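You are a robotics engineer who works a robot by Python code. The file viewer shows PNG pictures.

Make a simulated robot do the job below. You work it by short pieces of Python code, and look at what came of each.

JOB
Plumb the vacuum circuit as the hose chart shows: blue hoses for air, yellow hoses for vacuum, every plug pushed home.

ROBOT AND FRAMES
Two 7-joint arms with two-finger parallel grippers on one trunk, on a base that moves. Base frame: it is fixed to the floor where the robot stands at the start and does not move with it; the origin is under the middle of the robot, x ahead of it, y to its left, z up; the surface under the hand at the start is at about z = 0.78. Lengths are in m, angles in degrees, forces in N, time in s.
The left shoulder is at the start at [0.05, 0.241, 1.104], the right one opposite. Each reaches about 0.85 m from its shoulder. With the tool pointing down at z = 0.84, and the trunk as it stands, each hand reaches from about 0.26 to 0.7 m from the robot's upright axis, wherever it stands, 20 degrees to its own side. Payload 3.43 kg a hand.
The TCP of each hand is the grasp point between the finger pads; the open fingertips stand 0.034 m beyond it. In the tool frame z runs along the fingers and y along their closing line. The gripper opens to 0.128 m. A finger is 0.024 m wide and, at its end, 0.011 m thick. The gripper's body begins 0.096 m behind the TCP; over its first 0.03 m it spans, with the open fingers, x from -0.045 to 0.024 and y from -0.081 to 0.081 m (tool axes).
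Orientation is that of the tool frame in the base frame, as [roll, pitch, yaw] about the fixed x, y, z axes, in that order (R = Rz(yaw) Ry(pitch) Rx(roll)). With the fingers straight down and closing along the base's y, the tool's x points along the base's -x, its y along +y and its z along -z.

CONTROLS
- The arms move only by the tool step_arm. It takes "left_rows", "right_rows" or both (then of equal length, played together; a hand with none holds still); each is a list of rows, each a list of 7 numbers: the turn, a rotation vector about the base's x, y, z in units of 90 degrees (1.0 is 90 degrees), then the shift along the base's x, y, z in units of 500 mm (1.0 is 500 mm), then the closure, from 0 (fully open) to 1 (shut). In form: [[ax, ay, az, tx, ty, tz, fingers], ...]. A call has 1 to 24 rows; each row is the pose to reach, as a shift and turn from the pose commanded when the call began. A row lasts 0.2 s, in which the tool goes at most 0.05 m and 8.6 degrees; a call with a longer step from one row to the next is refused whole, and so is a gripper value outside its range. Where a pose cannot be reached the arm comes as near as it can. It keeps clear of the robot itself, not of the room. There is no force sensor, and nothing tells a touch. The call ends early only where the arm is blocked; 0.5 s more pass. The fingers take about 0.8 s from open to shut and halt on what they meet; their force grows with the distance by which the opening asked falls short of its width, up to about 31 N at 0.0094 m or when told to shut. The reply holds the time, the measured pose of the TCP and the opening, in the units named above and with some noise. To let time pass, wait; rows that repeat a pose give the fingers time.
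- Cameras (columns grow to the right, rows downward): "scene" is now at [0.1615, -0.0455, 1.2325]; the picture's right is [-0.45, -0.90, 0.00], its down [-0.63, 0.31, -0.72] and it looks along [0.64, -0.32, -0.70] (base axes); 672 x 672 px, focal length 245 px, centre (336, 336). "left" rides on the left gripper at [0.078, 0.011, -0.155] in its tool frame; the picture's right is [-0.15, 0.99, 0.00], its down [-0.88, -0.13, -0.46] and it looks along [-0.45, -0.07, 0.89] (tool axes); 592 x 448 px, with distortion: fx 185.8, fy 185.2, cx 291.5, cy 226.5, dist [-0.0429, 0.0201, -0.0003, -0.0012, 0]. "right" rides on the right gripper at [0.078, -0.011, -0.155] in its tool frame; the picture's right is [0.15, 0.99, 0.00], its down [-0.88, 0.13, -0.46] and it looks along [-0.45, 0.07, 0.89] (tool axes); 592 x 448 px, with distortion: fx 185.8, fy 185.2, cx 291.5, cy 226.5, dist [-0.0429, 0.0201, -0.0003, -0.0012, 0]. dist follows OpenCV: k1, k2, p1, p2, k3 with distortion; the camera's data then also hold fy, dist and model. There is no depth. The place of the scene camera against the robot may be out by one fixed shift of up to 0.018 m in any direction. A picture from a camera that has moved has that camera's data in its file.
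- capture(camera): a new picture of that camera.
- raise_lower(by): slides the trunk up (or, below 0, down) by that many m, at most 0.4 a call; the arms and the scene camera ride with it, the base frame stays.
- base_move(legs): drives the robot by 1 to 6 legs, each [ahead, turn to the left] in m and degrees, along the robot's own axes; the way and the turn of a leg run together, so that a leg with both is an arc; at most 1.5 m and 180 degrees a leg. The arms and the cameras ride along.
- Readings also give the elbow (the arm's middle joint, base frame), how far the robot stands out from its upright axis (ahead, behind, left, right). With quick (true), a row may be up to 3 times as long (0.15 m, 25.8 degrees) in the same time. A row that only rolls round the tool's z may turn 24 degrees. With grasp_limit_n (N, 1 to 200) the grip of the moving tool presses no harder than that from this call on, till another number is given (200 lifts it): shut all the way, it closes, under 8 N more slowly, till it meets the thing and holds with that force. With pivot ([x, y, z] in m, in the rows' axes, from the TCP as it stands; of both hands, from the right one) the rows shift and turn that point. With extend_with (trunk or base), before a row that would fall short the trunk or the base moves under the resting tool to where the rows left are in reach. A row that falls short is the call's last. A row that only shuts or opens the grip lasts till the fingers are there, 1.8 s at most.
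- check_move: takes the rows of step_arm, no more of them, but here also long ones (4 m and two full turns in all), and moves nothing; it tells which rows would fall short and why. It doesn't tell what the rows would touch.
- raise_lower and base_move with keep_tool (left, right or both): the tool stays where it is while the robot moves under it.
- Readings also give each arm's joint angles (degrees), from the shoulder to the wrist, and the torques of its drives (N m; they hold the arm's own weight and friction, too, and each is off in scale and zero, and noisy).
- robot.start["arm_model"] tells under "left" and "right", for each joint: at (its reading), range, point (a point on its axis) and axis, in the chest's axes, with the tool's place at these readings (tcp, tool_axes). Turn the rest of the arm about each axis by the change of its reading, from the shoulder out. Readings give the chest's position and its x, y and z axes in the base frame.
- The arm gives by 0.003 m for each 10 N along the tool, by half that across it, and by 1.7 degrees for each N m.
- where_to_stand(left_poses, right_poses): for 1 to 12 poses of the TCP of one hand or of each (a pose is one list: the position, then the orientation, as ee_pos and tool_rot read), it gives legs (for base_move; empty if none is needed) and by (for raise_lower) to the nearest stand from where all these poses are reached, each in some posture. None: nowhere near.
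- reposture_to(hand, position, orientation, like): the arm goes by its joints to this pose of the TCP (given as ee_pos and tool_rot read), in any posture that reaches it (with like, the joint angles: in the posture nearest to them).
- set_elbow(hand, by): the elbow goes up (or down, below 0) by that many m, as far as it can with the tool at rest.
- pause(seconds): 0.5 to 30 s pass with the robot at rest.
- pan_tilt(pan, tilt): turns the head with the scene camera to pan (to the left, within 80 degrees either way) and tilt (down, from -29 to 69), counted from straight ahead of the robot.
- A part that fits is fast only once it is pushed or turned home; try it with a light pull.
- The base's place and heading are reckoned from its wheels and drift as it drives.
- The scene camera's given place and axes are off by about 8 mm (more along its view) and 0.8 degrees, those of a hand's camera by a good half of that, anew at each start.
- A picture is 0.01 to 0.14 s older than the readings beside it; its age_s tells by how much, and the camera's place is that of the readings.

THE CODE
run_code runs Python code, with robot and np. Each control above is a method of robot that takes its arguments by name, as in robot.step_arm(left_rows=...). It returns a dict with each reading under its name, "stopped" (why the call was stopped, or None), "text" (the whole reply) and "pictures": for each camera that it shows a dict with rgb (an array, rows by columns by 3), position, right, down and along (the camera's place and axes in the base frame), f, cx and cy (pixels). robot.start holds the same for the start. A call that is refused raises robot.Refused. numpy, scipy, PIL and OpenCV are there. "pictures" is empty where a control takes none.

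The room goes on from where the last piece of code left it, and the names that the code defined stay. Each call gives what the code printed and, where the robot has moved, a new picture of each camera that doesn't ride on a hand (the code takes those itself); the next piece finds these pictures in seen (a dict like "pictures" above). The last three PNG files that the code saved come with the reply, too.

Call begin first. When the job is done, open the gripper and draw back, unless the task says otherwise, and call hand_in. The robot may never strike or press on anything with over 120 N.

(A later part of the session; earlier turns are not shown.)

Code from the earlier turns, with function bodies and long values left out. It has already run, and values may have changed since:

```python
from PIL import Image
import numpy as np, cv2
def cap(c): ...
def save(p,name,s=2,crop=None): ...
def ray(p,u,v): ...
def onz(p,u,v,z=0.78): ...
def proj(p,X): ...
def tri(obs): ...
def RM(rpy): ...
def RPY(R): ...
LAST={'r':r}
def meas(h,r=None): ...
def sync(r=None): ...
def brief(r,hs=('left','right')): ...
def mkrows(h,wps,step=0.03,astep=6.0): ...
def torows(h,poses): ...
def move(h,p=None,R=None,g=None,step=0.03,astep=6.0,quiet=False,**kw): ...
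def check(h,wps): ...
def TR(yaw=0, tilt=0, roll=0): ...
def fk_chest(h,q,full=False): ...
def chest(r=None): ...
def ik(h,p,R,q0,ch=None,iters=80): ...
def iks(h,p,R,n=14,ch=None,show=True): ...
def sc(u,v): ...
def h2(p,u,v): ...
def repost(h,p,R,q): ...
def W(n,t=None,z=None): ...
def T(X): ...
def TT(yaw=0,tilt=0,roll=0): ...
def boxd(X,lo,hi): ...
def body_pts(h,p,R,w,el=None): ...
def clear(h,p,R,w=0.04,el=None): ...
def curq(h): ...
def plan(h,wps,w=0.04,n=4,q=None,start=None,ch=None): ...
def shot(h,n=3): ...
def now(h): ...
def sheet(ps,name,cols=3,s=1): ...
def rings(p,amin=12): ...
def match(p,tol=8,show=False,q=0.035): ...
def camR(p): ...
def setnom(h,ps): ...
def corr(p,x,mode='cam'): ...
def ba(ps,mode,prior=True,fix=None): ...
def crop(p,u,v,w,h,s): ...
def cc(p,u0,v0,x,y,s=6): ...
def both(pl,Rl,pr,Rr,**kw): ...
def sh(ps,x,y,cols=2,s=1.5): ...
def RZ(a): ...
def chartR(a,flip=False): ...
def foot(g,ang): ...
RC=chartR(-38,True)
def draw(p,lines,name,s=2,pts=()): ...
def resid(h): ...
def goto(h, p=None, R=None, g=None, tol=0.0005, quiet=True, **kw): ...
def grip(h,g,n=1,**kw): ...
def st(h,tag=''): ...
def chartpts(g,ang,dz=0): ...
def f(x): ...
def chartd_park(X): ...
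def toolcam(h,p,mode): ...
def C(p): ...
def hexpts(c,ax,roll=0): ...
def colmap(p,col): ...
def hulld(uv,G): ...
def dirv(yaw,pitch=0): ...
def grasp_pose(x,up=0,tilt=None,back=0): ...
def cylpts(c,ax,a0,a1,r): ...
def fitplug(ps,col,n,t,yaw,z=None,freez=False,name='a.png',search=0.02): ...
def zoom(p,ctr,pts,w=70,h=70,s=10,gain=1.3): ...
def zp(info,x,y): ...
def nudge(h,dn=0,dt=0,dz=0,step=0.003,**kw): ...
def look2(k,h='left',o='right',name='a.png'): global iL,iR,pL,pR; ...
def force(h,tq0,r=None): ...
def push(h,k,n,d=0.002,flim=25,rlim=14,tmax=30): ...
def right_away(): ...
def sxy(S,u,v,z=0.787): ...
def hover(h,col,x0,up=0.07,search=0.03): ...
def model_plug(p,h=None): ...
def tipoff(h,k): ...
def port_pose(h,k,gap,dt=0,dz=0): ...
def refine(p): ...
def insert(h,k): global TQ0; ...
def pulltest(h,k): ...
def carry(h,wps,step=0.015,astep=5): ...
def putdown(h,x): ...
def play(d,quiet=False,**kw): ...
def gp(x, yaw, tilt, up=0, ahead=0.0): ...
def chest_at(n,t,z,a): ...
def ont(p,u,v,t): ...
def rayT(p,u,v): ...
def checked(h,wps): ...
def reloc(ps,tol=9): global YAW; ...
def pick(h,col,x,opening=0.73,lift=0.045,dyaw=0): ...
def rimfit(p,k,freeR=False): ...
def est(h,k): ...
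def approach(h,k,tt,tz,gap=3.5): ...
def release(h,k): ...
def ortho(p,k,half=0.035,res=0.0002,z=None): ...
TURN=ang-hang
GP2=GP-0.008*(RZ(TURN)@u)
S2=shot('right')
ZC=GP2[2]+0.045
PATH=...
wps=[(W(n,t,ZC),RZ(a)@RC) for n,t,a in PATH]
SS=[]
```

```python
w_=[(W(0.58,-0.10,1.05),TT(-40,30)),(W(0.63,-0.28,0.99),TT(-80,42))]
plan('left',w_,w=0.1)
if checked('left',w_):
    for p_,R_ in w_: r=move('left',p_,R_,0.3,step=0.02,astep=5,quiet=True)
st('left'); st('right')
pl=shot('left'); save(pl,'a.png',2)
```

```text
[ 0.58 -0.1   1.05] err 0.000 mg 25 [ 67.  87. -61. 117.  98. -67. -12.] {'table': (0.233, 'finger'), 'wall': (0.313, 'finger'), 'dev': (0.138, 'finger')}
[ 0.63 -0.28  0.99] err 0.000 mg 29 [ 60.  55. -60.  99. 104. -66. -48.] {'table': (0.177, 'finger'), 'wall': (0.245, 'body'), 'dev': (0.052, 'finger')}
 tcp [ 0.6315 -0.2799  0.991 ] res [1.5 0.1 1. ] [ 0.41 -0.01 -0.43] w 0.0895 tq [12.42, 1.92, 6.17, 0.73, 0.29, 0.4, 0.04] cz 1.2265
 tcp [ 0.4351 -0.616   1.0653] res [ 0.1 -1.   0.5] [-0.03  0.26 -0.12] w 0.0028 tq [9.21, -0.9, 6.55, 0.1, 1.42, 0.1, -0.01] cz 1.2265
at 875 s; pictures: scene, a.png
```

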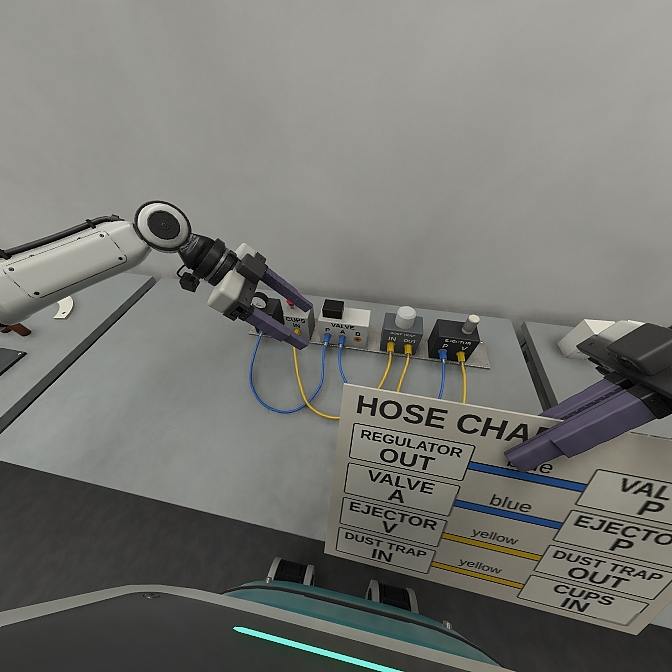

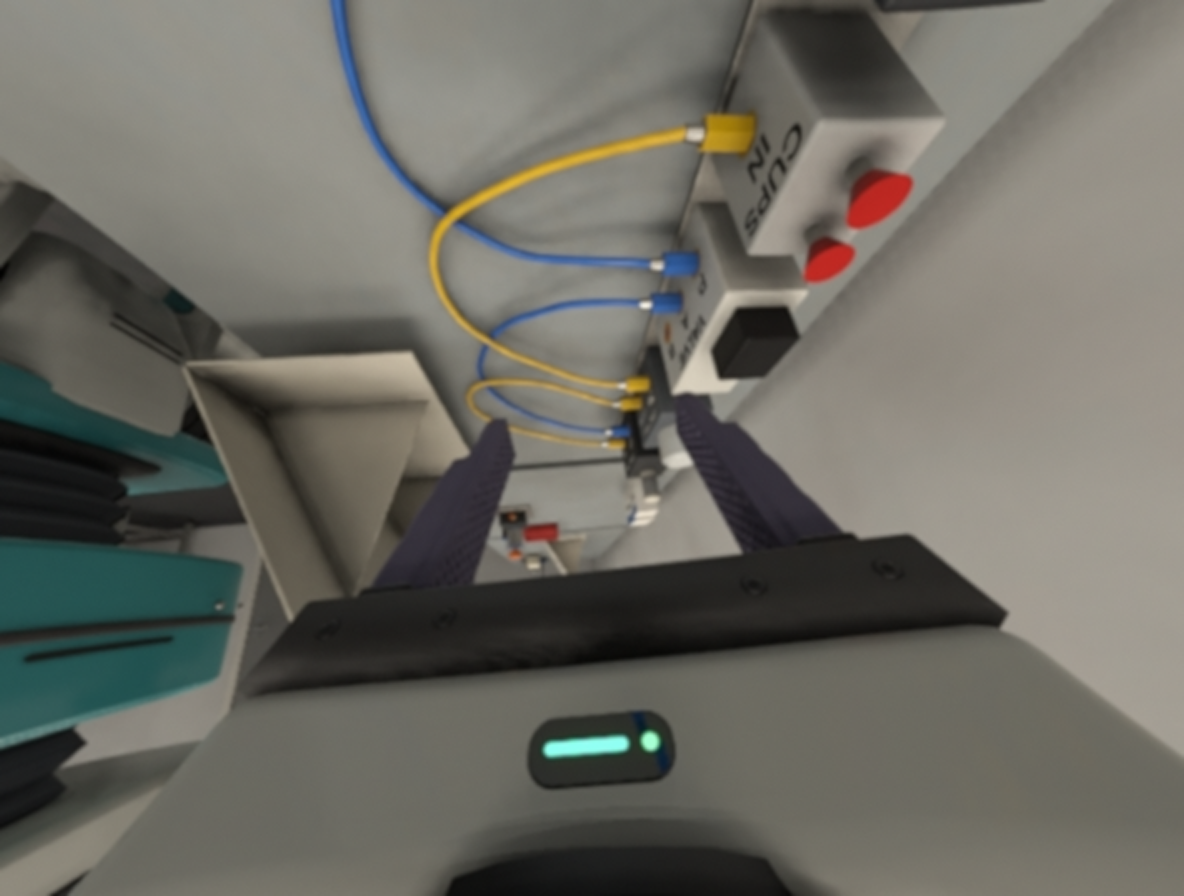

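```python
r=carry('right',[(W(0.435,-0.615,1.032),RC)],step=0.006); st('right')
TQ0=np.array(LAST['r']['right_joint torques'])
for z in (1.026,1.023,1.021):
    r=carry('right',[(W(0.435,-0.615,z),RC)],step=0.002); st('right'); print(force('right',TQ0))
L=[shot('left',1),shot('right',1)]
r=carry('right',[(W(0.475,-0.615,1.021),RC)],step=0.004); st('right'); print(force('right',TQ0))
L+=[shot('left',1),shot('right',1)]
sheet(L,'a.png',2,1.5)
```

```text
tcp [ 0.4356 -0.6156  1.0334] res [ 0.6 -0.6  1.4] [-0.03  0.26 -0.22] w 0.0028 tq [9.3, -0.68, 6.63, 0.39, 1.3, 0.02, 0.11] cz 1.2265
 tcp [ 0.4349 -0.6168  1.0256] res [-0.1 -1.8 -0.4] [-0.03  0.26 -0.32] w 0.0028 tq [8.94, -0.71, 6.4, 0.28, 1.41, 0.01, 0.07] cz 1.2265
[-0.3504  0.4068 -0.0566]
 tcp [ 0.4356 -0.6165  1.0228] res [ 0.6 -1.5 -0.2] [-0.03  0.26 -0.32] w 0.0028 tq [8.97, -0.49, 6.38, 0.53, 1.36, 0.08, 0.04] cz 1.2265
[-0.2954  0.7735 -0.4877]
 tcp [ 0.4367 -0.6152  1.0208] res [ 1.7 -0.2 -0.2] [-0.03  0.26 -0.32] w 0.0028 tq [8.81, -0.56, 6.39, 0.32, 1.39, 0.1, 0.08] cz 1.2265
[-0.2191  0.8062 -0.3739]
 tcp [ 0.4751 -0.6159  1.0201] res [ 0.1 -0.9 -0.9] [ 0.03  0.41 -0.11] w 0.0028 tq [10.43, 0.68, 7.41, 0.71, 1.17, 0.2, 0.02] cz 1.2329
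[ 1.4622 -1.2155  1.3058]
at 883 s; pictures: scene, a.png
```

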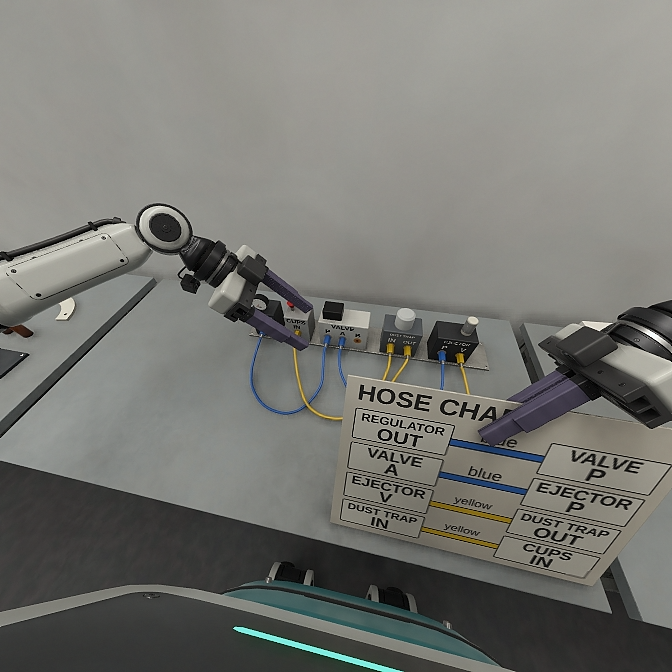

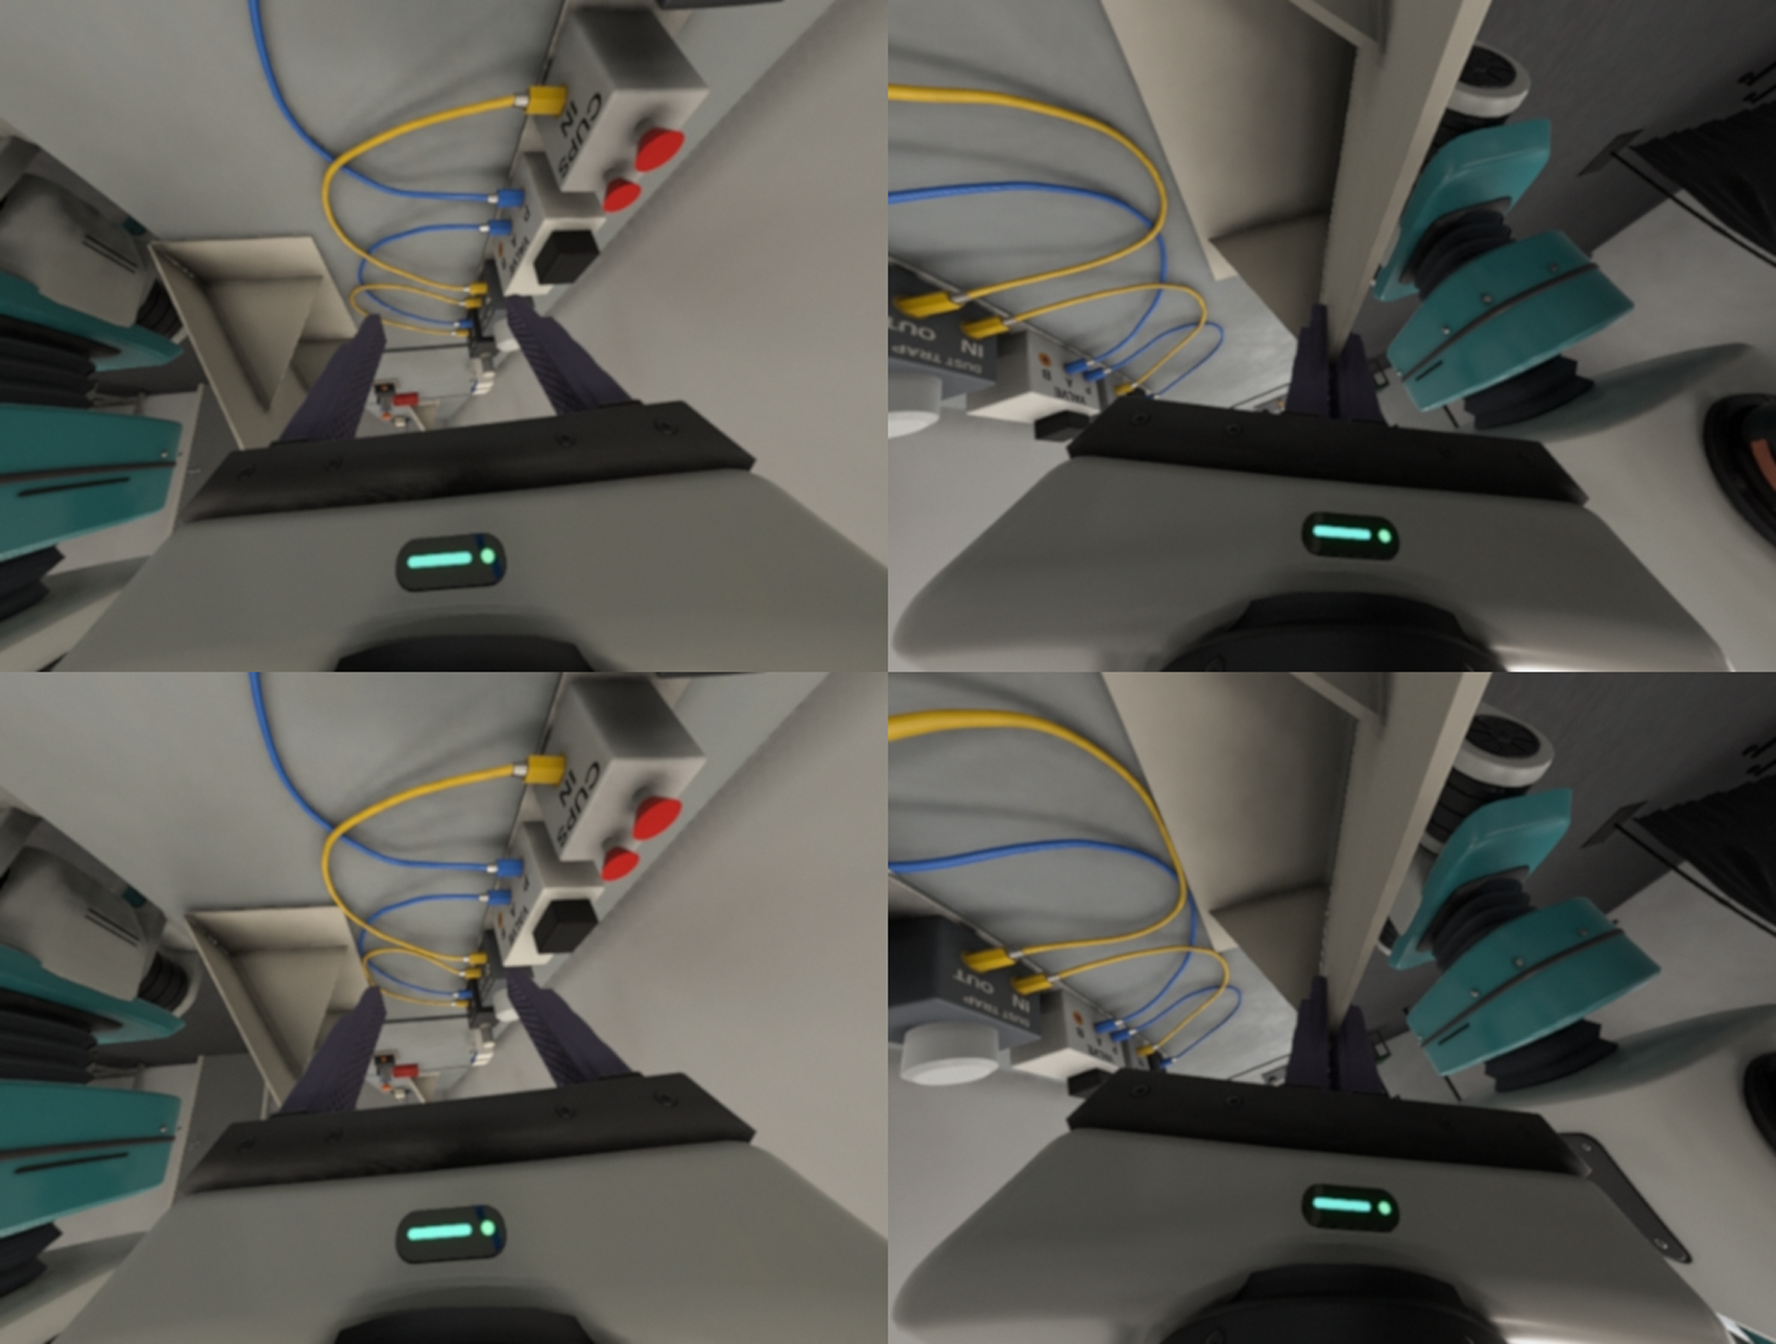

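```python
L=[]
for n_ in (0.495,0.515):
    r=carry('right',[(W(n_,-0.615,1.020),RC)],step=0.003); st('right'); print(force('right',TQ0))
    L+=[shot('left',1),shot('right',1)]
sheet(L,'a.png',2,1.5)
```

```text
tcp [ 0.4934 -0.616   1.0237] res [-1.6 -1.   3.7] [0.56 0.66 0.16] w 0.0028 tq [10.85, 0.18, 6.76, -0.41, -0.04, 0.91, 0.01] cz 1.2329
[ 4.7359 -1.0783 -3.2256]
 tcp [ 0.5123 -0.6153  1.0258] res [-2.7 -0.3  5.8] [0.25 1.24 0.22] w 0.0028 tq [11.64, 1.49, 6.47, -1.16, -1.14, 1.27, -0.2] cz 1.2316
[ 7.8593 -3.5828 -5.2022]
at 888 s; pictures: scene, a.png
```

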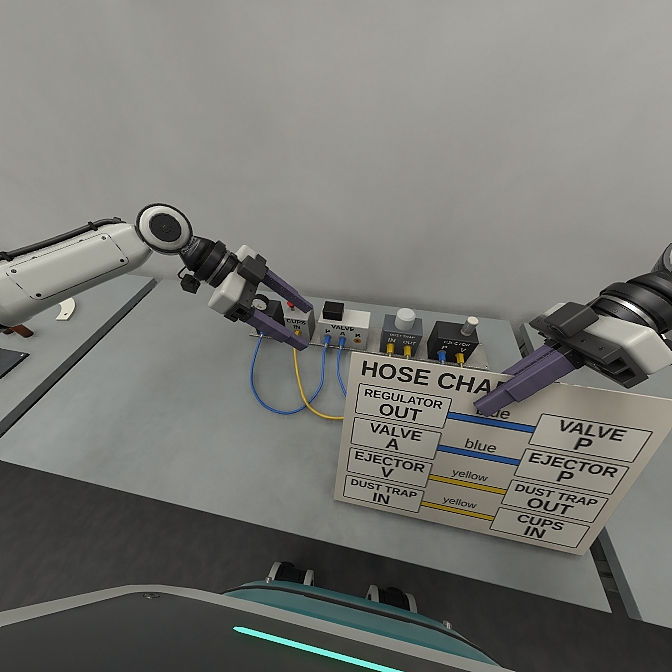

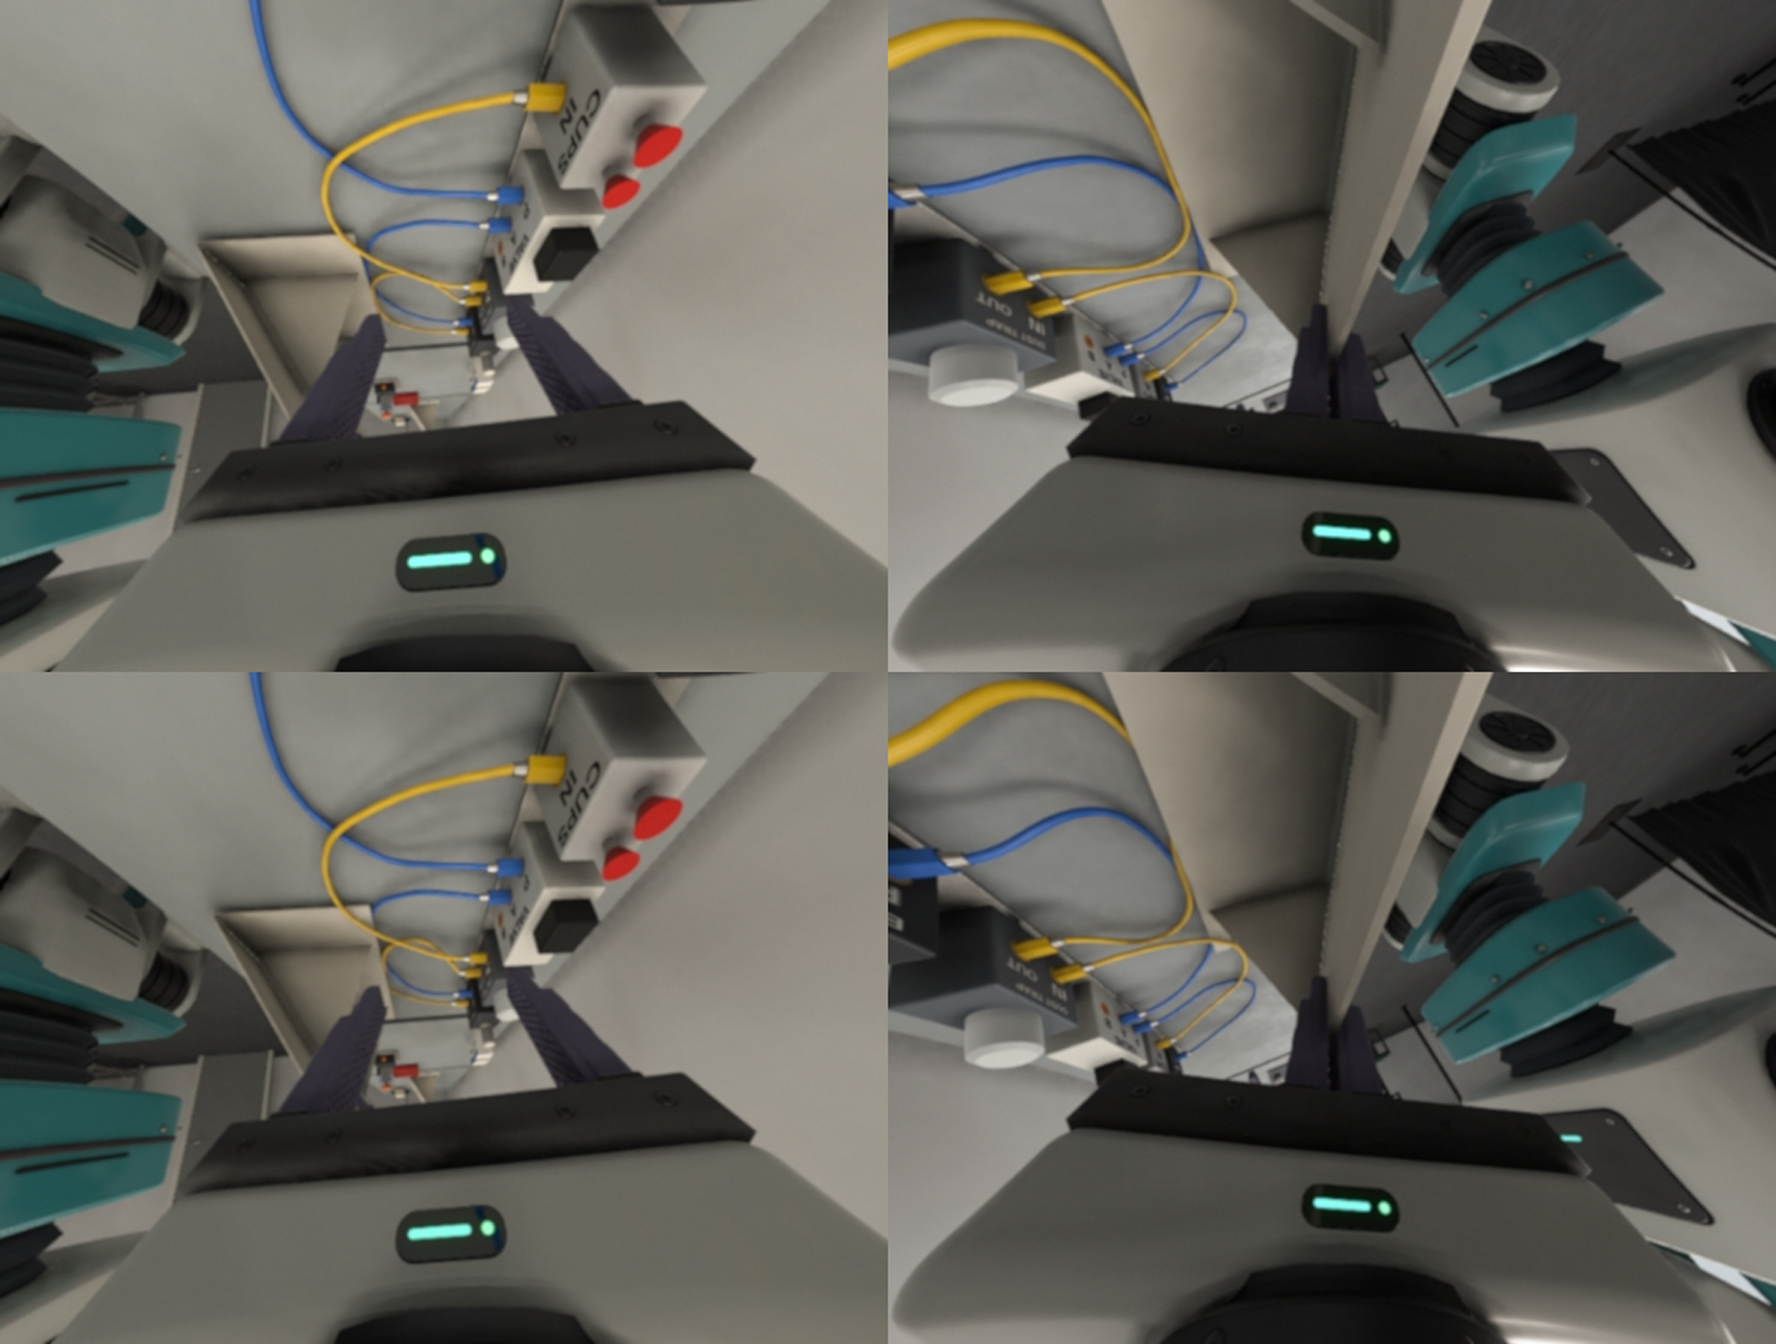

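```python
r=carry('right',[(W(0.505,-0.615,1.030),RC),(W(0.47,-0.615,1.032),RC),(W(0.435,-0.615,1.030),RC)],step=0.004); st('right'); print(force('right',TQ0))
L=[shot('left',2),shot('right',2)]
sheet(L,'a.png',2,1.5)
```

```text
 tcp [ 0.4363 -0.6153  1.0308] res [ 1.3 -0.3  0.8] [ 0.13  0.1  -0.27] w 0.0028 tq [8.99, -0.31, 6.32, 0.51, 1.3, 0.07, 0.08] cz 1.2308
[-0.2026  0.581  -0.6153]
at 895 s; pictures: scene, a.png
```

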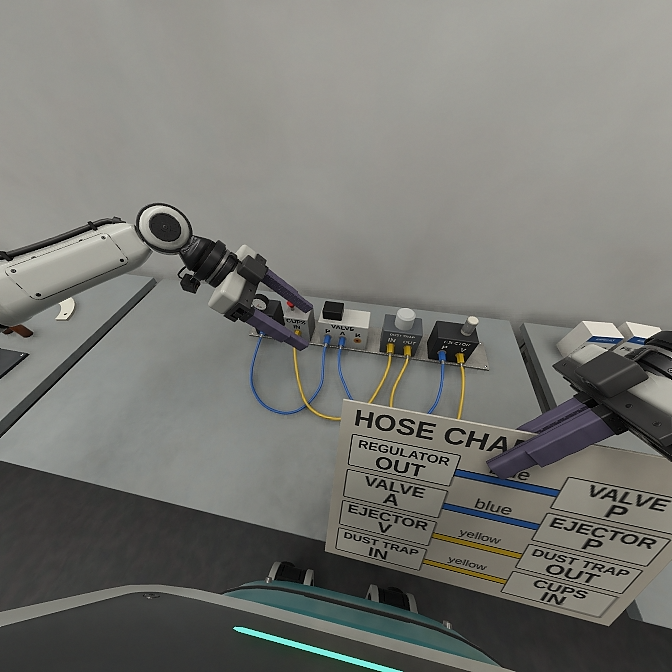

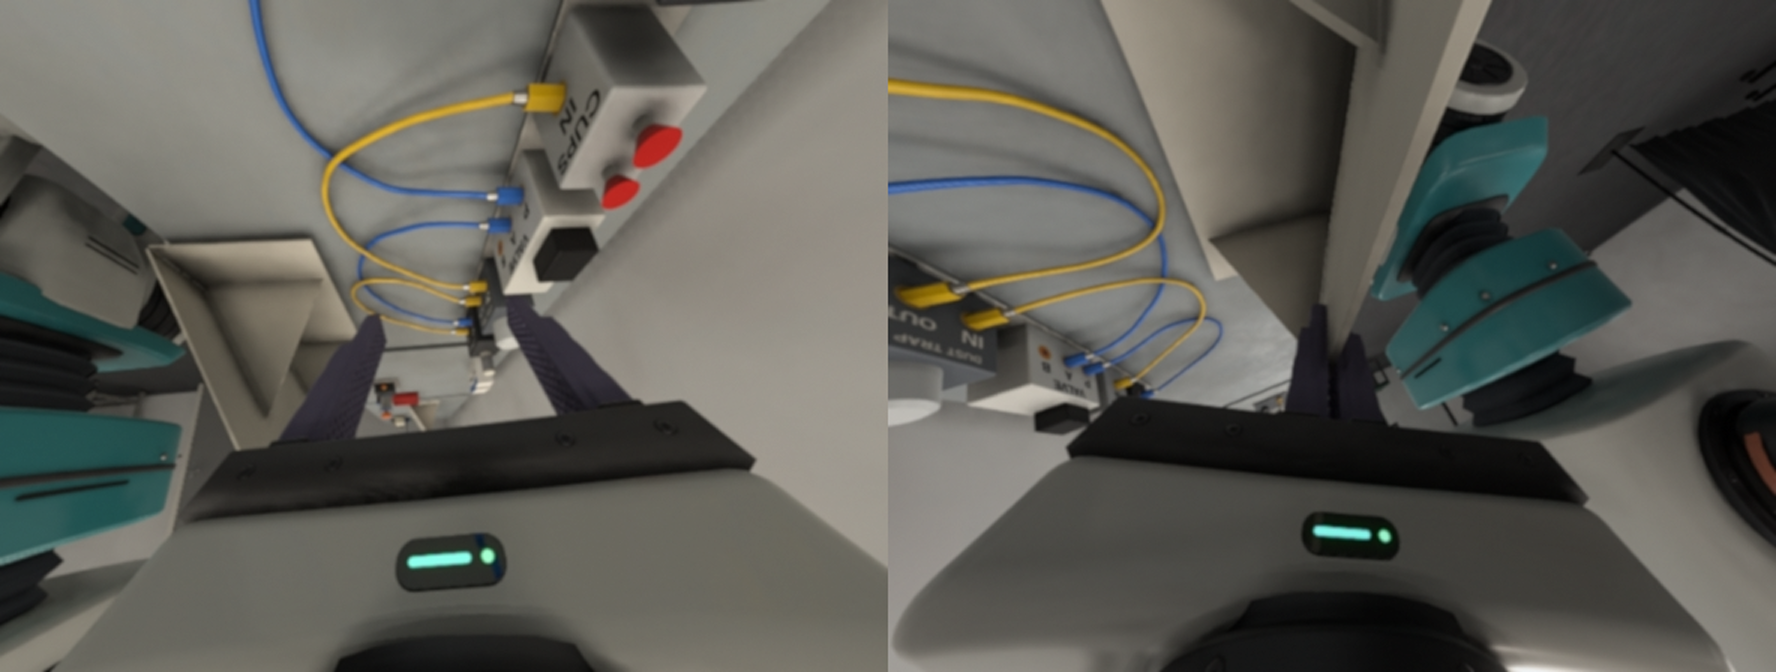

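```python
OH=np.array([0.6353,-0.6178,1.0187])   # present grip, had the chart stood at home (old reckoning)
def tri_pts(a,b,c,n=30):
    a,b,c=map(np.array,(a,b,c)); return np.array([a+(b-a)*i/n+(c-a)*j/n for i in range(n+1) for j in range(n+1-i)])
def quad_pts(a,b,d,n=50,m=40):
    a,b,d=map(np.array,(a,b,d)); return np.array([a+(b-a)*i/n+(d-a)*j/m for i in range(n+1) for j in range(m+1)])
CPTS=np.r_[quad_pts([0.503,-0.411,0.783],[0.503,-0.828,0.783],[0.654,-0.411,1.044]),quad_pts([0.503,-0.411,0.784],[0.503,-0.828,0.784],[0.695,-0.411,0.784],n=50,m=24),
  tri_pts([0.505,-0.495,0.783],[0.681,-0.495,0.783],[0.625,-0.495,0.983]),tri_pts([0.505,-0.75,0.783],[0.681,-0.75,0.783],[0.625,-0.75,0.983])]-OH
from scipy.spatial import cKDTree
def cpts(g,ang=0): return CPTS@RZ(ang).T+np.array(g)
def handgap(p,R,w,g,ang=0,h='left'):
    Q=(W(cpts(g,ang))-p)@R
    Qa=Q.copy(); Qa[:,1]=abs(Qa[:,1])
    o={'fing':min(boxd(Qa,[-0.012,w/2,-0.002],[0.012,w/2+0.011,0.034]).min(),boxd(Qa,[-0.012,w/2,-0.096],[0.012,w/2+0.019,-0.002]).min()),
       'body':min(boxd(Q,[-0.045,-0.081,-0.126],[0.024,0.081,-0.096]).min(),boxd(Q,[-0.06,-0.085,-0.16],[0.03,0.085,-0.126]).min()),
       'cam':np.linalg.norm(Q-[0.088,0.011,-0.175],axis=1).min()-0.035,'wrist':np.linalg.norm(Q-[0,0,-0.236],axis=1).min()-0.06}
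    return {k:round(float(v),3) for k,v in o.items()}
G0=np.array([0.435,-0.615,1.030])
for p_,R_,w in [((0.57,-0.38,0.93),TT(-90,40),0.06),((0.545,-0.44,0.85),TT(-90,40),0.04),((0.542,-0.462,0.812),TT(-90,40),0.03)]:
    print(handgap(W(*p_),R_,w,G0))
plan('left',[(W(0.57,-0.38,0.93),TT(-90,40)),(W(0.545,-0.44,0.85),TT(-90,40)),(W(0.542,-0.462,0.812),TT(-90,40)),(W(0.57,-0.455,0.90),TT(-90,55)),(W(0.615,-0.45,0.955),TT(-90,65)),(W(0.615,-0.35,1.0),TT(-90,65))],w=0.03)
for tl in (55,65,75):
    for g in ((0.603,-0.615,1.02),(0.603,-0.632,1.02)):
        R_=TT(-90,tl); print(tl,g,handgap(W(0.62,-0.475,0.94)-0.028*R_[:,2],R_,0.025,g))
```

```text
{'fing': 0.108, 'body': 0.07, 'cam': 0.214, 'wrist': 0.161}
{'fing': 0.029, 'body': 0.037, 'cam': 0.173, 'wrist': 0.093}
{'fing': 0.017, 'body': 0.044, 'cam': 0.133, 'wrist': 0.086}
[ 0.57 -0.38  0.93] err 0.000 mg 38 [ 55.  45. -68. 106.  92. -61. -42.] {'table': (0.116, 'finger'), 'wall': (0.258, 'body'), 'dev': (0.094, 'body')}
[ 0.545 -0.44   0.85 ] err 0.000 mg 38 [ 46.  35. -71. 101.  78. -55. -39.] {'table': (0.036, 'finger'), 'wall': (0.304, 'body'), 'dev': (0.096, 'body')}
[ 0.542 -0.462  0.812] err 0.000 mg 43 [ 41.  30. -70.  96.  73. -54. -41.] {'table': (-0.002, 'finger'), 'wall': (0.324, 'body'), 'dev': (0.104, 'body')}
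[ 0.57  -0.455  0.9  ] err 0.000 mg 46 [ 39.  34. -57.  97.  91. -55. -54.] {'table': (0.021, 'finger'), 'wall': (0.298, 'body'), 'dev': (0.086, 'body')}
[ 0.615 -0.45   0.955] err 0.000 mg 48 [ 38.  28. -45.  89. 100. -62. -63.] {'table': (0.105, 'finger'), 'wall': (0.253, 'body'), 'dev': (0.05, 'body')}
[ 0.615 -0.35   1.   ] err 0.000 mg 41 [ 36.  38. -32.  92. 107. -74. -65.] {'table': (0.148, 'cam'), 'wall': (0.253, 'body'), 'dev': (0.056, 'body')}
55 (0.603, -0.615, 1.02) {'fing': 0.0, 'body': 0.009, 'cam': 0.12, 'wrist': 0.096}
55 (0.603, -0.632, 1.02) {'fing': 0.001, 'body': 0.026, 'cam': 0.136, 'wrist': 0.113}
65 (0.603, -0.615, 1.02) {'fing': 0.002, 'body': 0.027, 'cam': 0.13, 'wrist': 0.113}
65 (0.603, -0.632, 1.02) {'fing': 0.006, 'body': 0.044, 'cam': 0.146, 'wrist': 0.13}
75 (0.603, -0.615, 1.02) {'fing': 0.008, 'body': 0.041, 'cam': 0.135, 'wrist': 0.129}
75 (0.603, -0.632, 1.02) {'fing': 0.011, 'body': 0.058, 'cam': 0.151, 'wrist': 0.146}
at 895 s; pictures: none, as the robot has not moved
```

```python
RL=TT(-90,40)
r=goto('left',W(0.63,-0.36,0.95),RL,0.55,step=0.015); V1=shot('left')
r=goto('left',W(0.56,-0.39,0.91),RL,0.55,step=0.015); V2=shot('left'); st('left'); st('right')
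V3=shot('right')
sheet([V1,V2,V3],'a.png',2,1.5); VV=[V1,V2,V3]
```

```text
tcp [ 0.5584 -0.3895  0.9095] res [-1.6  0.5 -0.5] [ 0.1  -0.08  0.16] w 0.0574 tq [12.15, 0.0, 5.91, 1.78, 0.3, 0.54, -0.02] cz 1.2297
 tcp [ 0.4346 -0.617   1.0303] res [-0.4 -2.   0.3] [ 0.13  0.1  -0.27] w 0.0028 tq [9.1, 0.24, 6.69, 0.67, 1.36, 0.06, 0.07] cz 1.2297
at 902 s; pictures: scene, a.png
```

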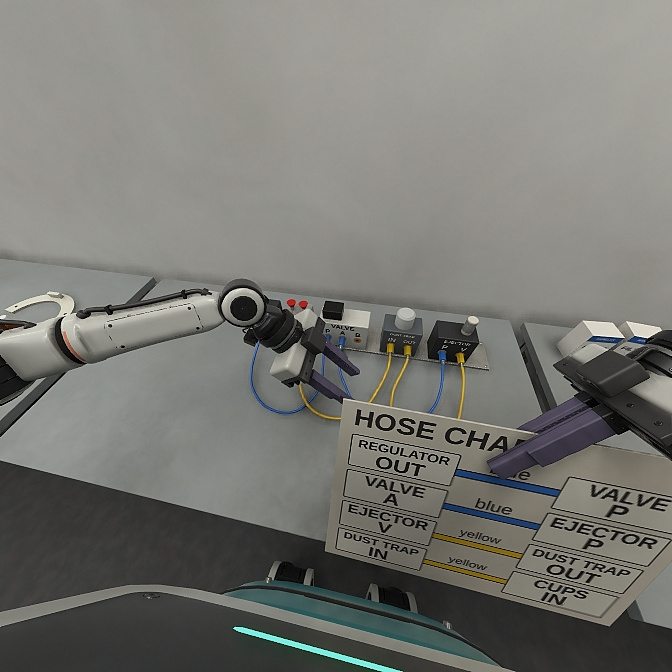

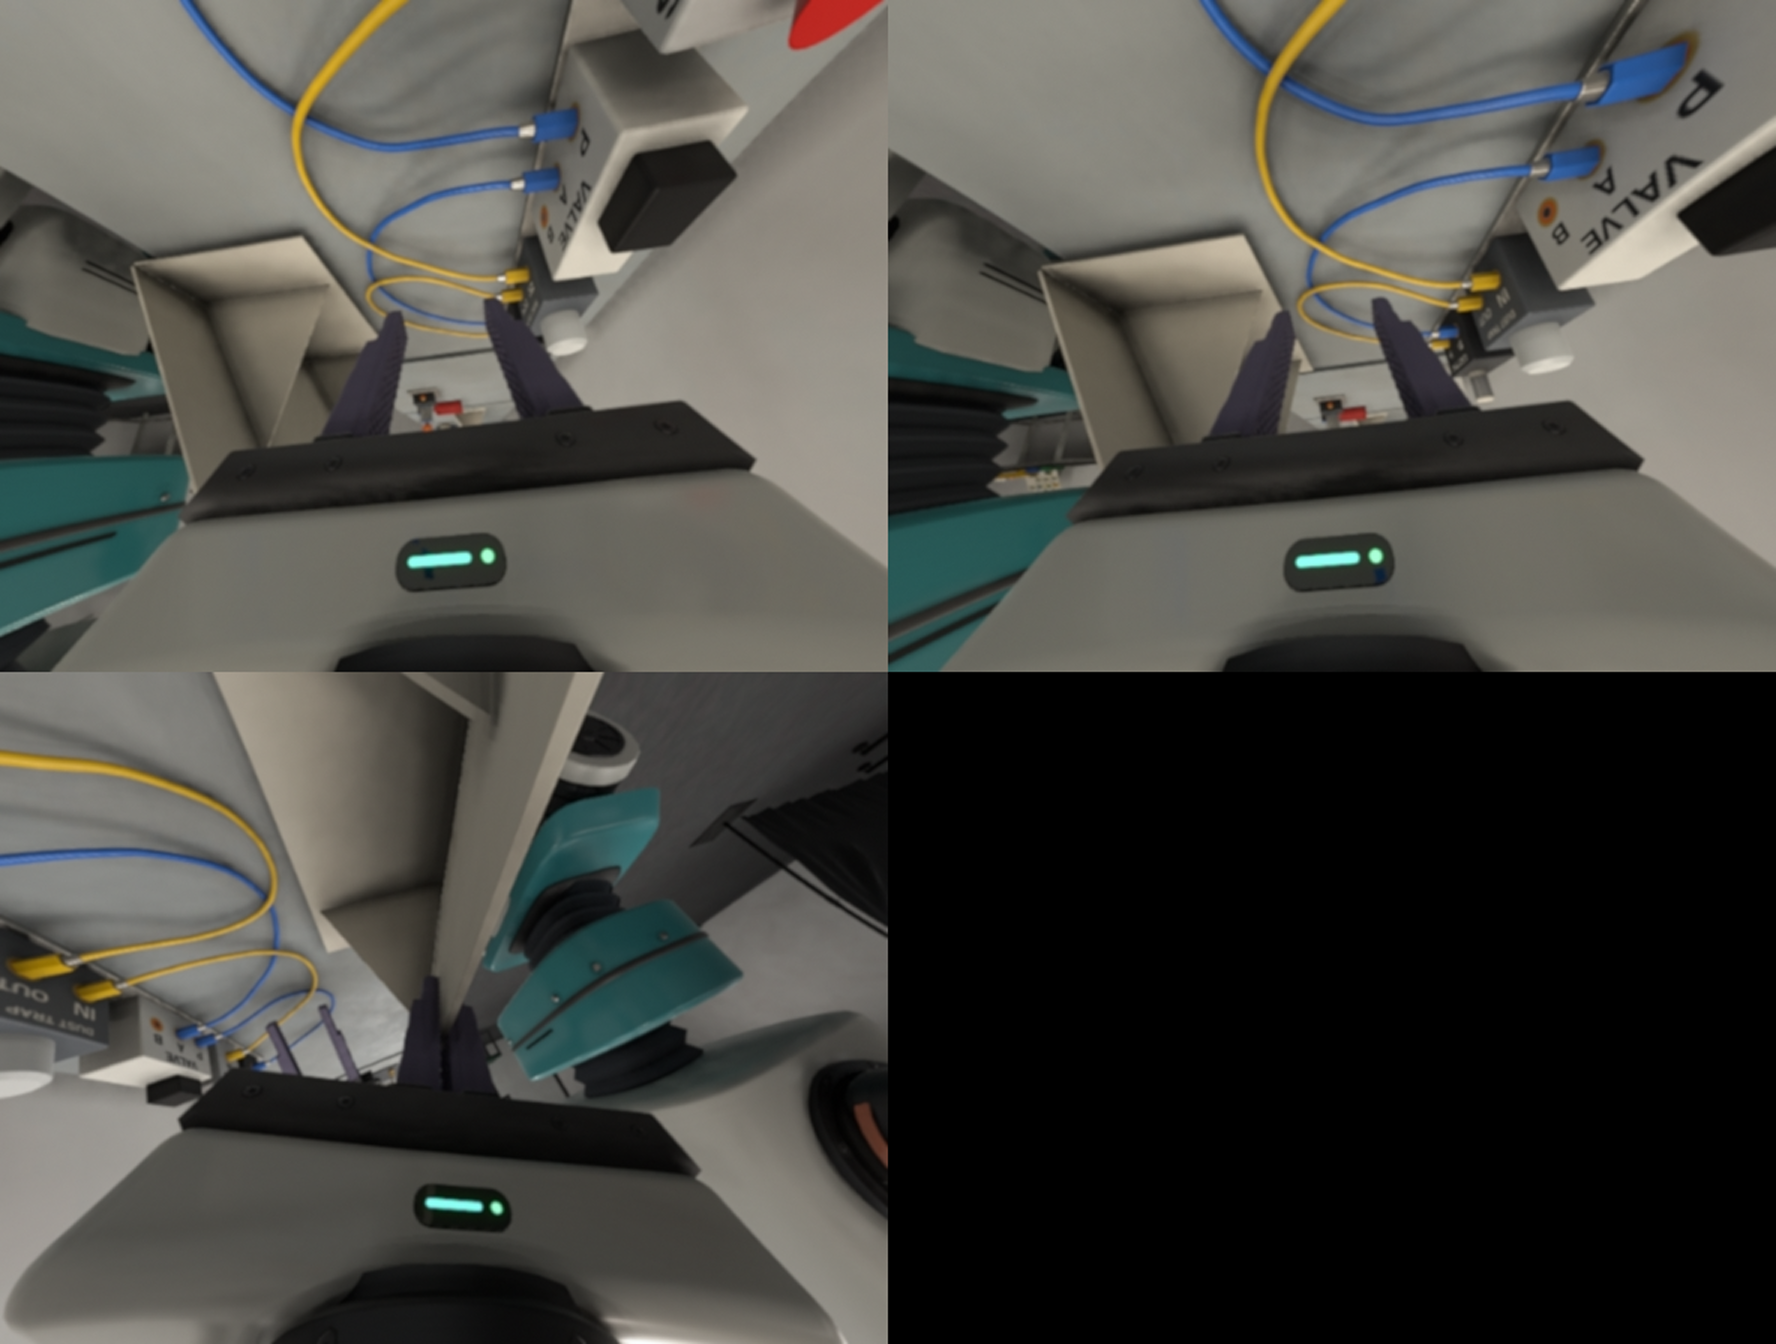

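```python
from scipy import ndimage as ndi
def masks(p):
    hsv=cv2.cvtColor(p['rgb'],cv2.COLOR_RGB2HSV).astype(int)
    b=(hsv[...,0]>100)&(hsv[...,0]<118)&(hsv[...,1]>95)&(hsv[...,2]>70)
    y=(hsv[...,0]>15)&(hsv[...,0]<32)&(hsv[...,1]>120)&(hsv[...,2]>90)
    return b,y
def carve(views,k,lo=(0.48,-0.70,0.778),hi=(0.70,-0.30,0.84),res=0.002,tol=0.8):
    G=np.stack(np.meshgrid(*[np.arange(a,b,res) for a,b in zip(lo,hi)],indexing='ij'),-1).reshape(-1,3)
    for p in views:
        D=ndi.distance_transform_edt(~masks(p)[k]); uv=proj(C(p),W(G))
        d=ndi.map_coordinates(D,[uv[:,1],uv[:,0]],order=1,cval=99); G=G[d<tol]
    return G
Bq=carve(VV,0); Yq=carve(VV,1)
for t_ in np.arange(-0.40,-0.58,-0.01):
    s=Bq[abs(Bq[:,1]-t_)<0.003]; y=Yq[(abs(Yq[:,1]-t_)<0.003)&(Yq[:,0]<0.64)]
    print(round(t_,3),'blue',len(s),s.mean(0).round(3) if len(s) else '', s.std(0).round(3) if len(s) else '',' yellow',len(y),y.mean(0).round(3) if len(y) else '',y.std(0).round(3) if len(y) else '')
im=np.full((600,900,3),255,np.uint8)
for Q,c in ((Bq,(0,0,255)),(Yq,(220,160,0))):
    for n_,t_,z_ in Q:
        cv2.circle(im,(int((-0.28-t_)*2000),int((0.71-n_)*2000)),1,c,-1); cv2.circle(im,(int((-0.28-t_)*2000),int(590-(z_-0.78)*2000)),1,c,-1)
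Image.fromarray(im).save('a.png')
```

```text
-0.4 blue 28 [ 0.586 -0.4    0.796] [0.003 0.002 0.002]  yellow 27 [ 0.53  -0.4    0.787] [0.002 0.002 0.002]
-0.41 blue 26 [ 0.575 -0.41   0.792] [0.002 0.002 0.002]  yellow 36 [ 0.534 -0.41   0.788] [0.002 0.002 0.002]
-0.42 blue 28 [ 0.566 -0.42   0.79 ] [0.002 0.002 0.002]  yellow 35 [ 0.54  -0.42   0.789] [0.003 0.002 0.002]
-0.43 blue 0    yellow 36 [ 0.548 -0.43   0.791] [0.002 0.002 0.002]
-0.44 blue 5 [ 0.556 -0.438  0.781] [0.    0.001 0.002]  yellow 24 [ 0.562 -0.441  0.795] [0.003 0.001 0.002]
-0.45 blue 6 [ 0.548 -0.451  0.79 ] [0.001 0.001 0.001]  yellow 49 [ 0.572 -0.45   0.797] [0.004 0.002 0.002]
-0.46 blue 32 [ 0.545 -0.46   0.786] [0.001 0.002 0.004]  yellow 52 [ 0.59  -0.46   0.801] [0.005 0.002 0.002]
-0.47 blue 53 [ 0.542 -0.47   0.784] [0.001 0.002 0.005]  yellow 97 [ 0.595 -0.47   0.811] [0.024 0.002 0.005]
-0.48 blue 51 [ 0.538 -0.48   0.785] [0.001 0.002 0.005]  yellow 75 [ 0.614 -0.48   0.813] [0.015 0.002 0.009]
-0.49 blue 50 [ 0.536 -0.49   0.784] [0.001 0.002 0.005]  yellow 120 [ 0.61  -0.49   0.793] [0.014 0.002 0.014]
-0.5 blue 25 [ 0.535 -0.499  0.784] [0.001 0.002 0.003]  yellow 184 [ 0.597 -0.5    0.796] [0.023 0.002 0.003]
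-0.51 blue 0    yellow 94 [ 0.582 -0.51   0.797] [0.043 0.002 0.008]
-0.52 blue 0    yellow 35 [ 0.529 -0.52   0.788] [0.003 0.002 0.002]
-0.53 blue 0    yellow 45 [ 0.522 -0.53   0.786] [0.002 0.002 0.003]
-0.54 blue 20 [ 0.541 -0.54   0.785] [0.001 0.002 0.002]  yellow 110 [ 0.521 -0.54   0.795] [0.007 0.002 0.013]
-0.55 blue 21 [ 0.544 -0.55   0.785] [0.002 0.002 0.002]  yellow 86 [ 0.515 -0.55   0.787] [0.002 0.002 0.007]
-0.56 blue 18 [ 0.55  -0.56   0.787] [0.002 0.002 0.002]  yellow 59 [ 0.513 -0.56   0.784] [0.002 0.002 0.004]
-0.57 blue 18 [ 0.557 -0.57   0.789] [0.003 0.002 0.002]  yellow 50 [ 0.512 -0.57   0.783] [0.002 0.002 0.004]
at 902 s; pictures: a.png
```

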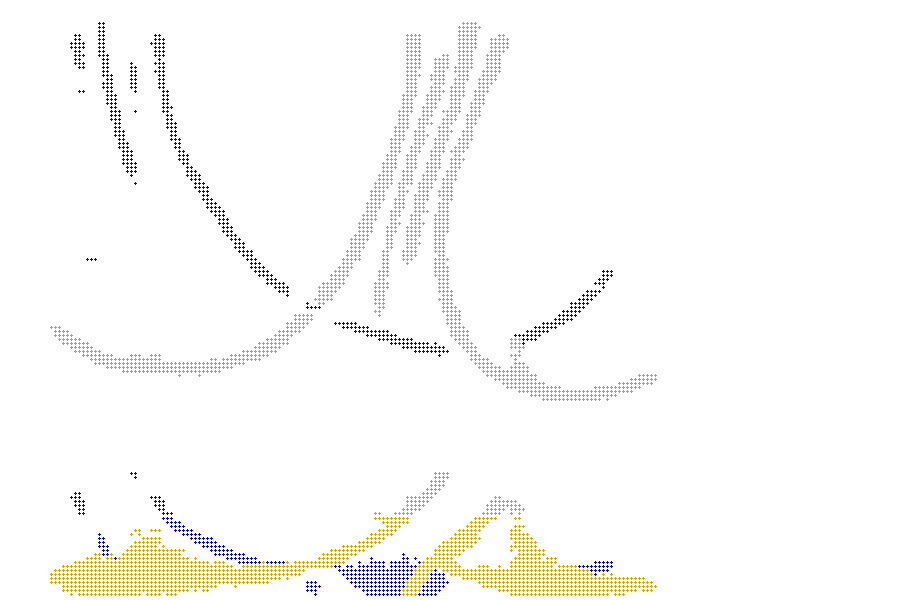

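```python
RL=TT(-104,30); zl=T(RL[:,2]); print(zl)
HP=np.array([0.5398,-0.475,0.785])
PL0=HP-0.033*zl; print(PL0)
for d_ in (0.08,0.04,0.0): print(handgap(W(PL0-d_*zl),RL,0.024,G0))
plan('left',[(W(PL0-0.07*zl),RL),(W(PL0),RL)],w=0.024)
r=goto('left',W(PL0-0.07*zl),RL,0.82,step=0.012); 
r=goto('left',W(PL0+[0,0,0.02]),RL,0.82,step=0.008); st('left')
p=shot('left'); q_=C(p)
draw(q_,[],'a.png',s=3,pts=[W(HP),p['tcp']+0.034*p['R'][:,2]])
im=Image.open('a.png').crop((550,250,1250,800)).resize((1400,1100)); im.save('a.png')
```

```text
[-0.121  -0.4851 -0.866 ]
[ 0.5438 -0.459   0.8136]
{'fing': 0.063, 'body': 0.039, 'cam': 0.183, 'wrist': 0.107}
{'fing': 0.035, 'body': 0.04, 'cam': 0.18, 'wrist': 0.089}
{'fing': 0.021, 'body': 0.049, 'cam': 0.157, 'wrist': 0.08}
[ 0.552 -0.425  0.874] err 0.000 mg 39 [ 59.  32. -77.  98.  85. -68. -47.] {'table': (0.059, 'finger'), 'wall': (0.294, 'body'), 'dev': (0.09, 'body')}
[ 0.544 -0.459  0.814] err 0.000 mg 47 [ 52.  25. -78.  90.  78. -64. -48.] {'table': (-0.002, 'finger'), 'wall': (0.296, 'body'), 'dev': (0.087, 'body')}
 tcp [ 0.5431 -0.4598  0.834 ] res [-0.6 -0.8  0.4] [-0.08 -0.34 -0.1 ] w 0.0231 tq [12.69, -0.81, 5.99, 2.45, 0.12, 0.49, 0.07] cz 1.2318
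at 908 s; pictures: scene, a.png
```

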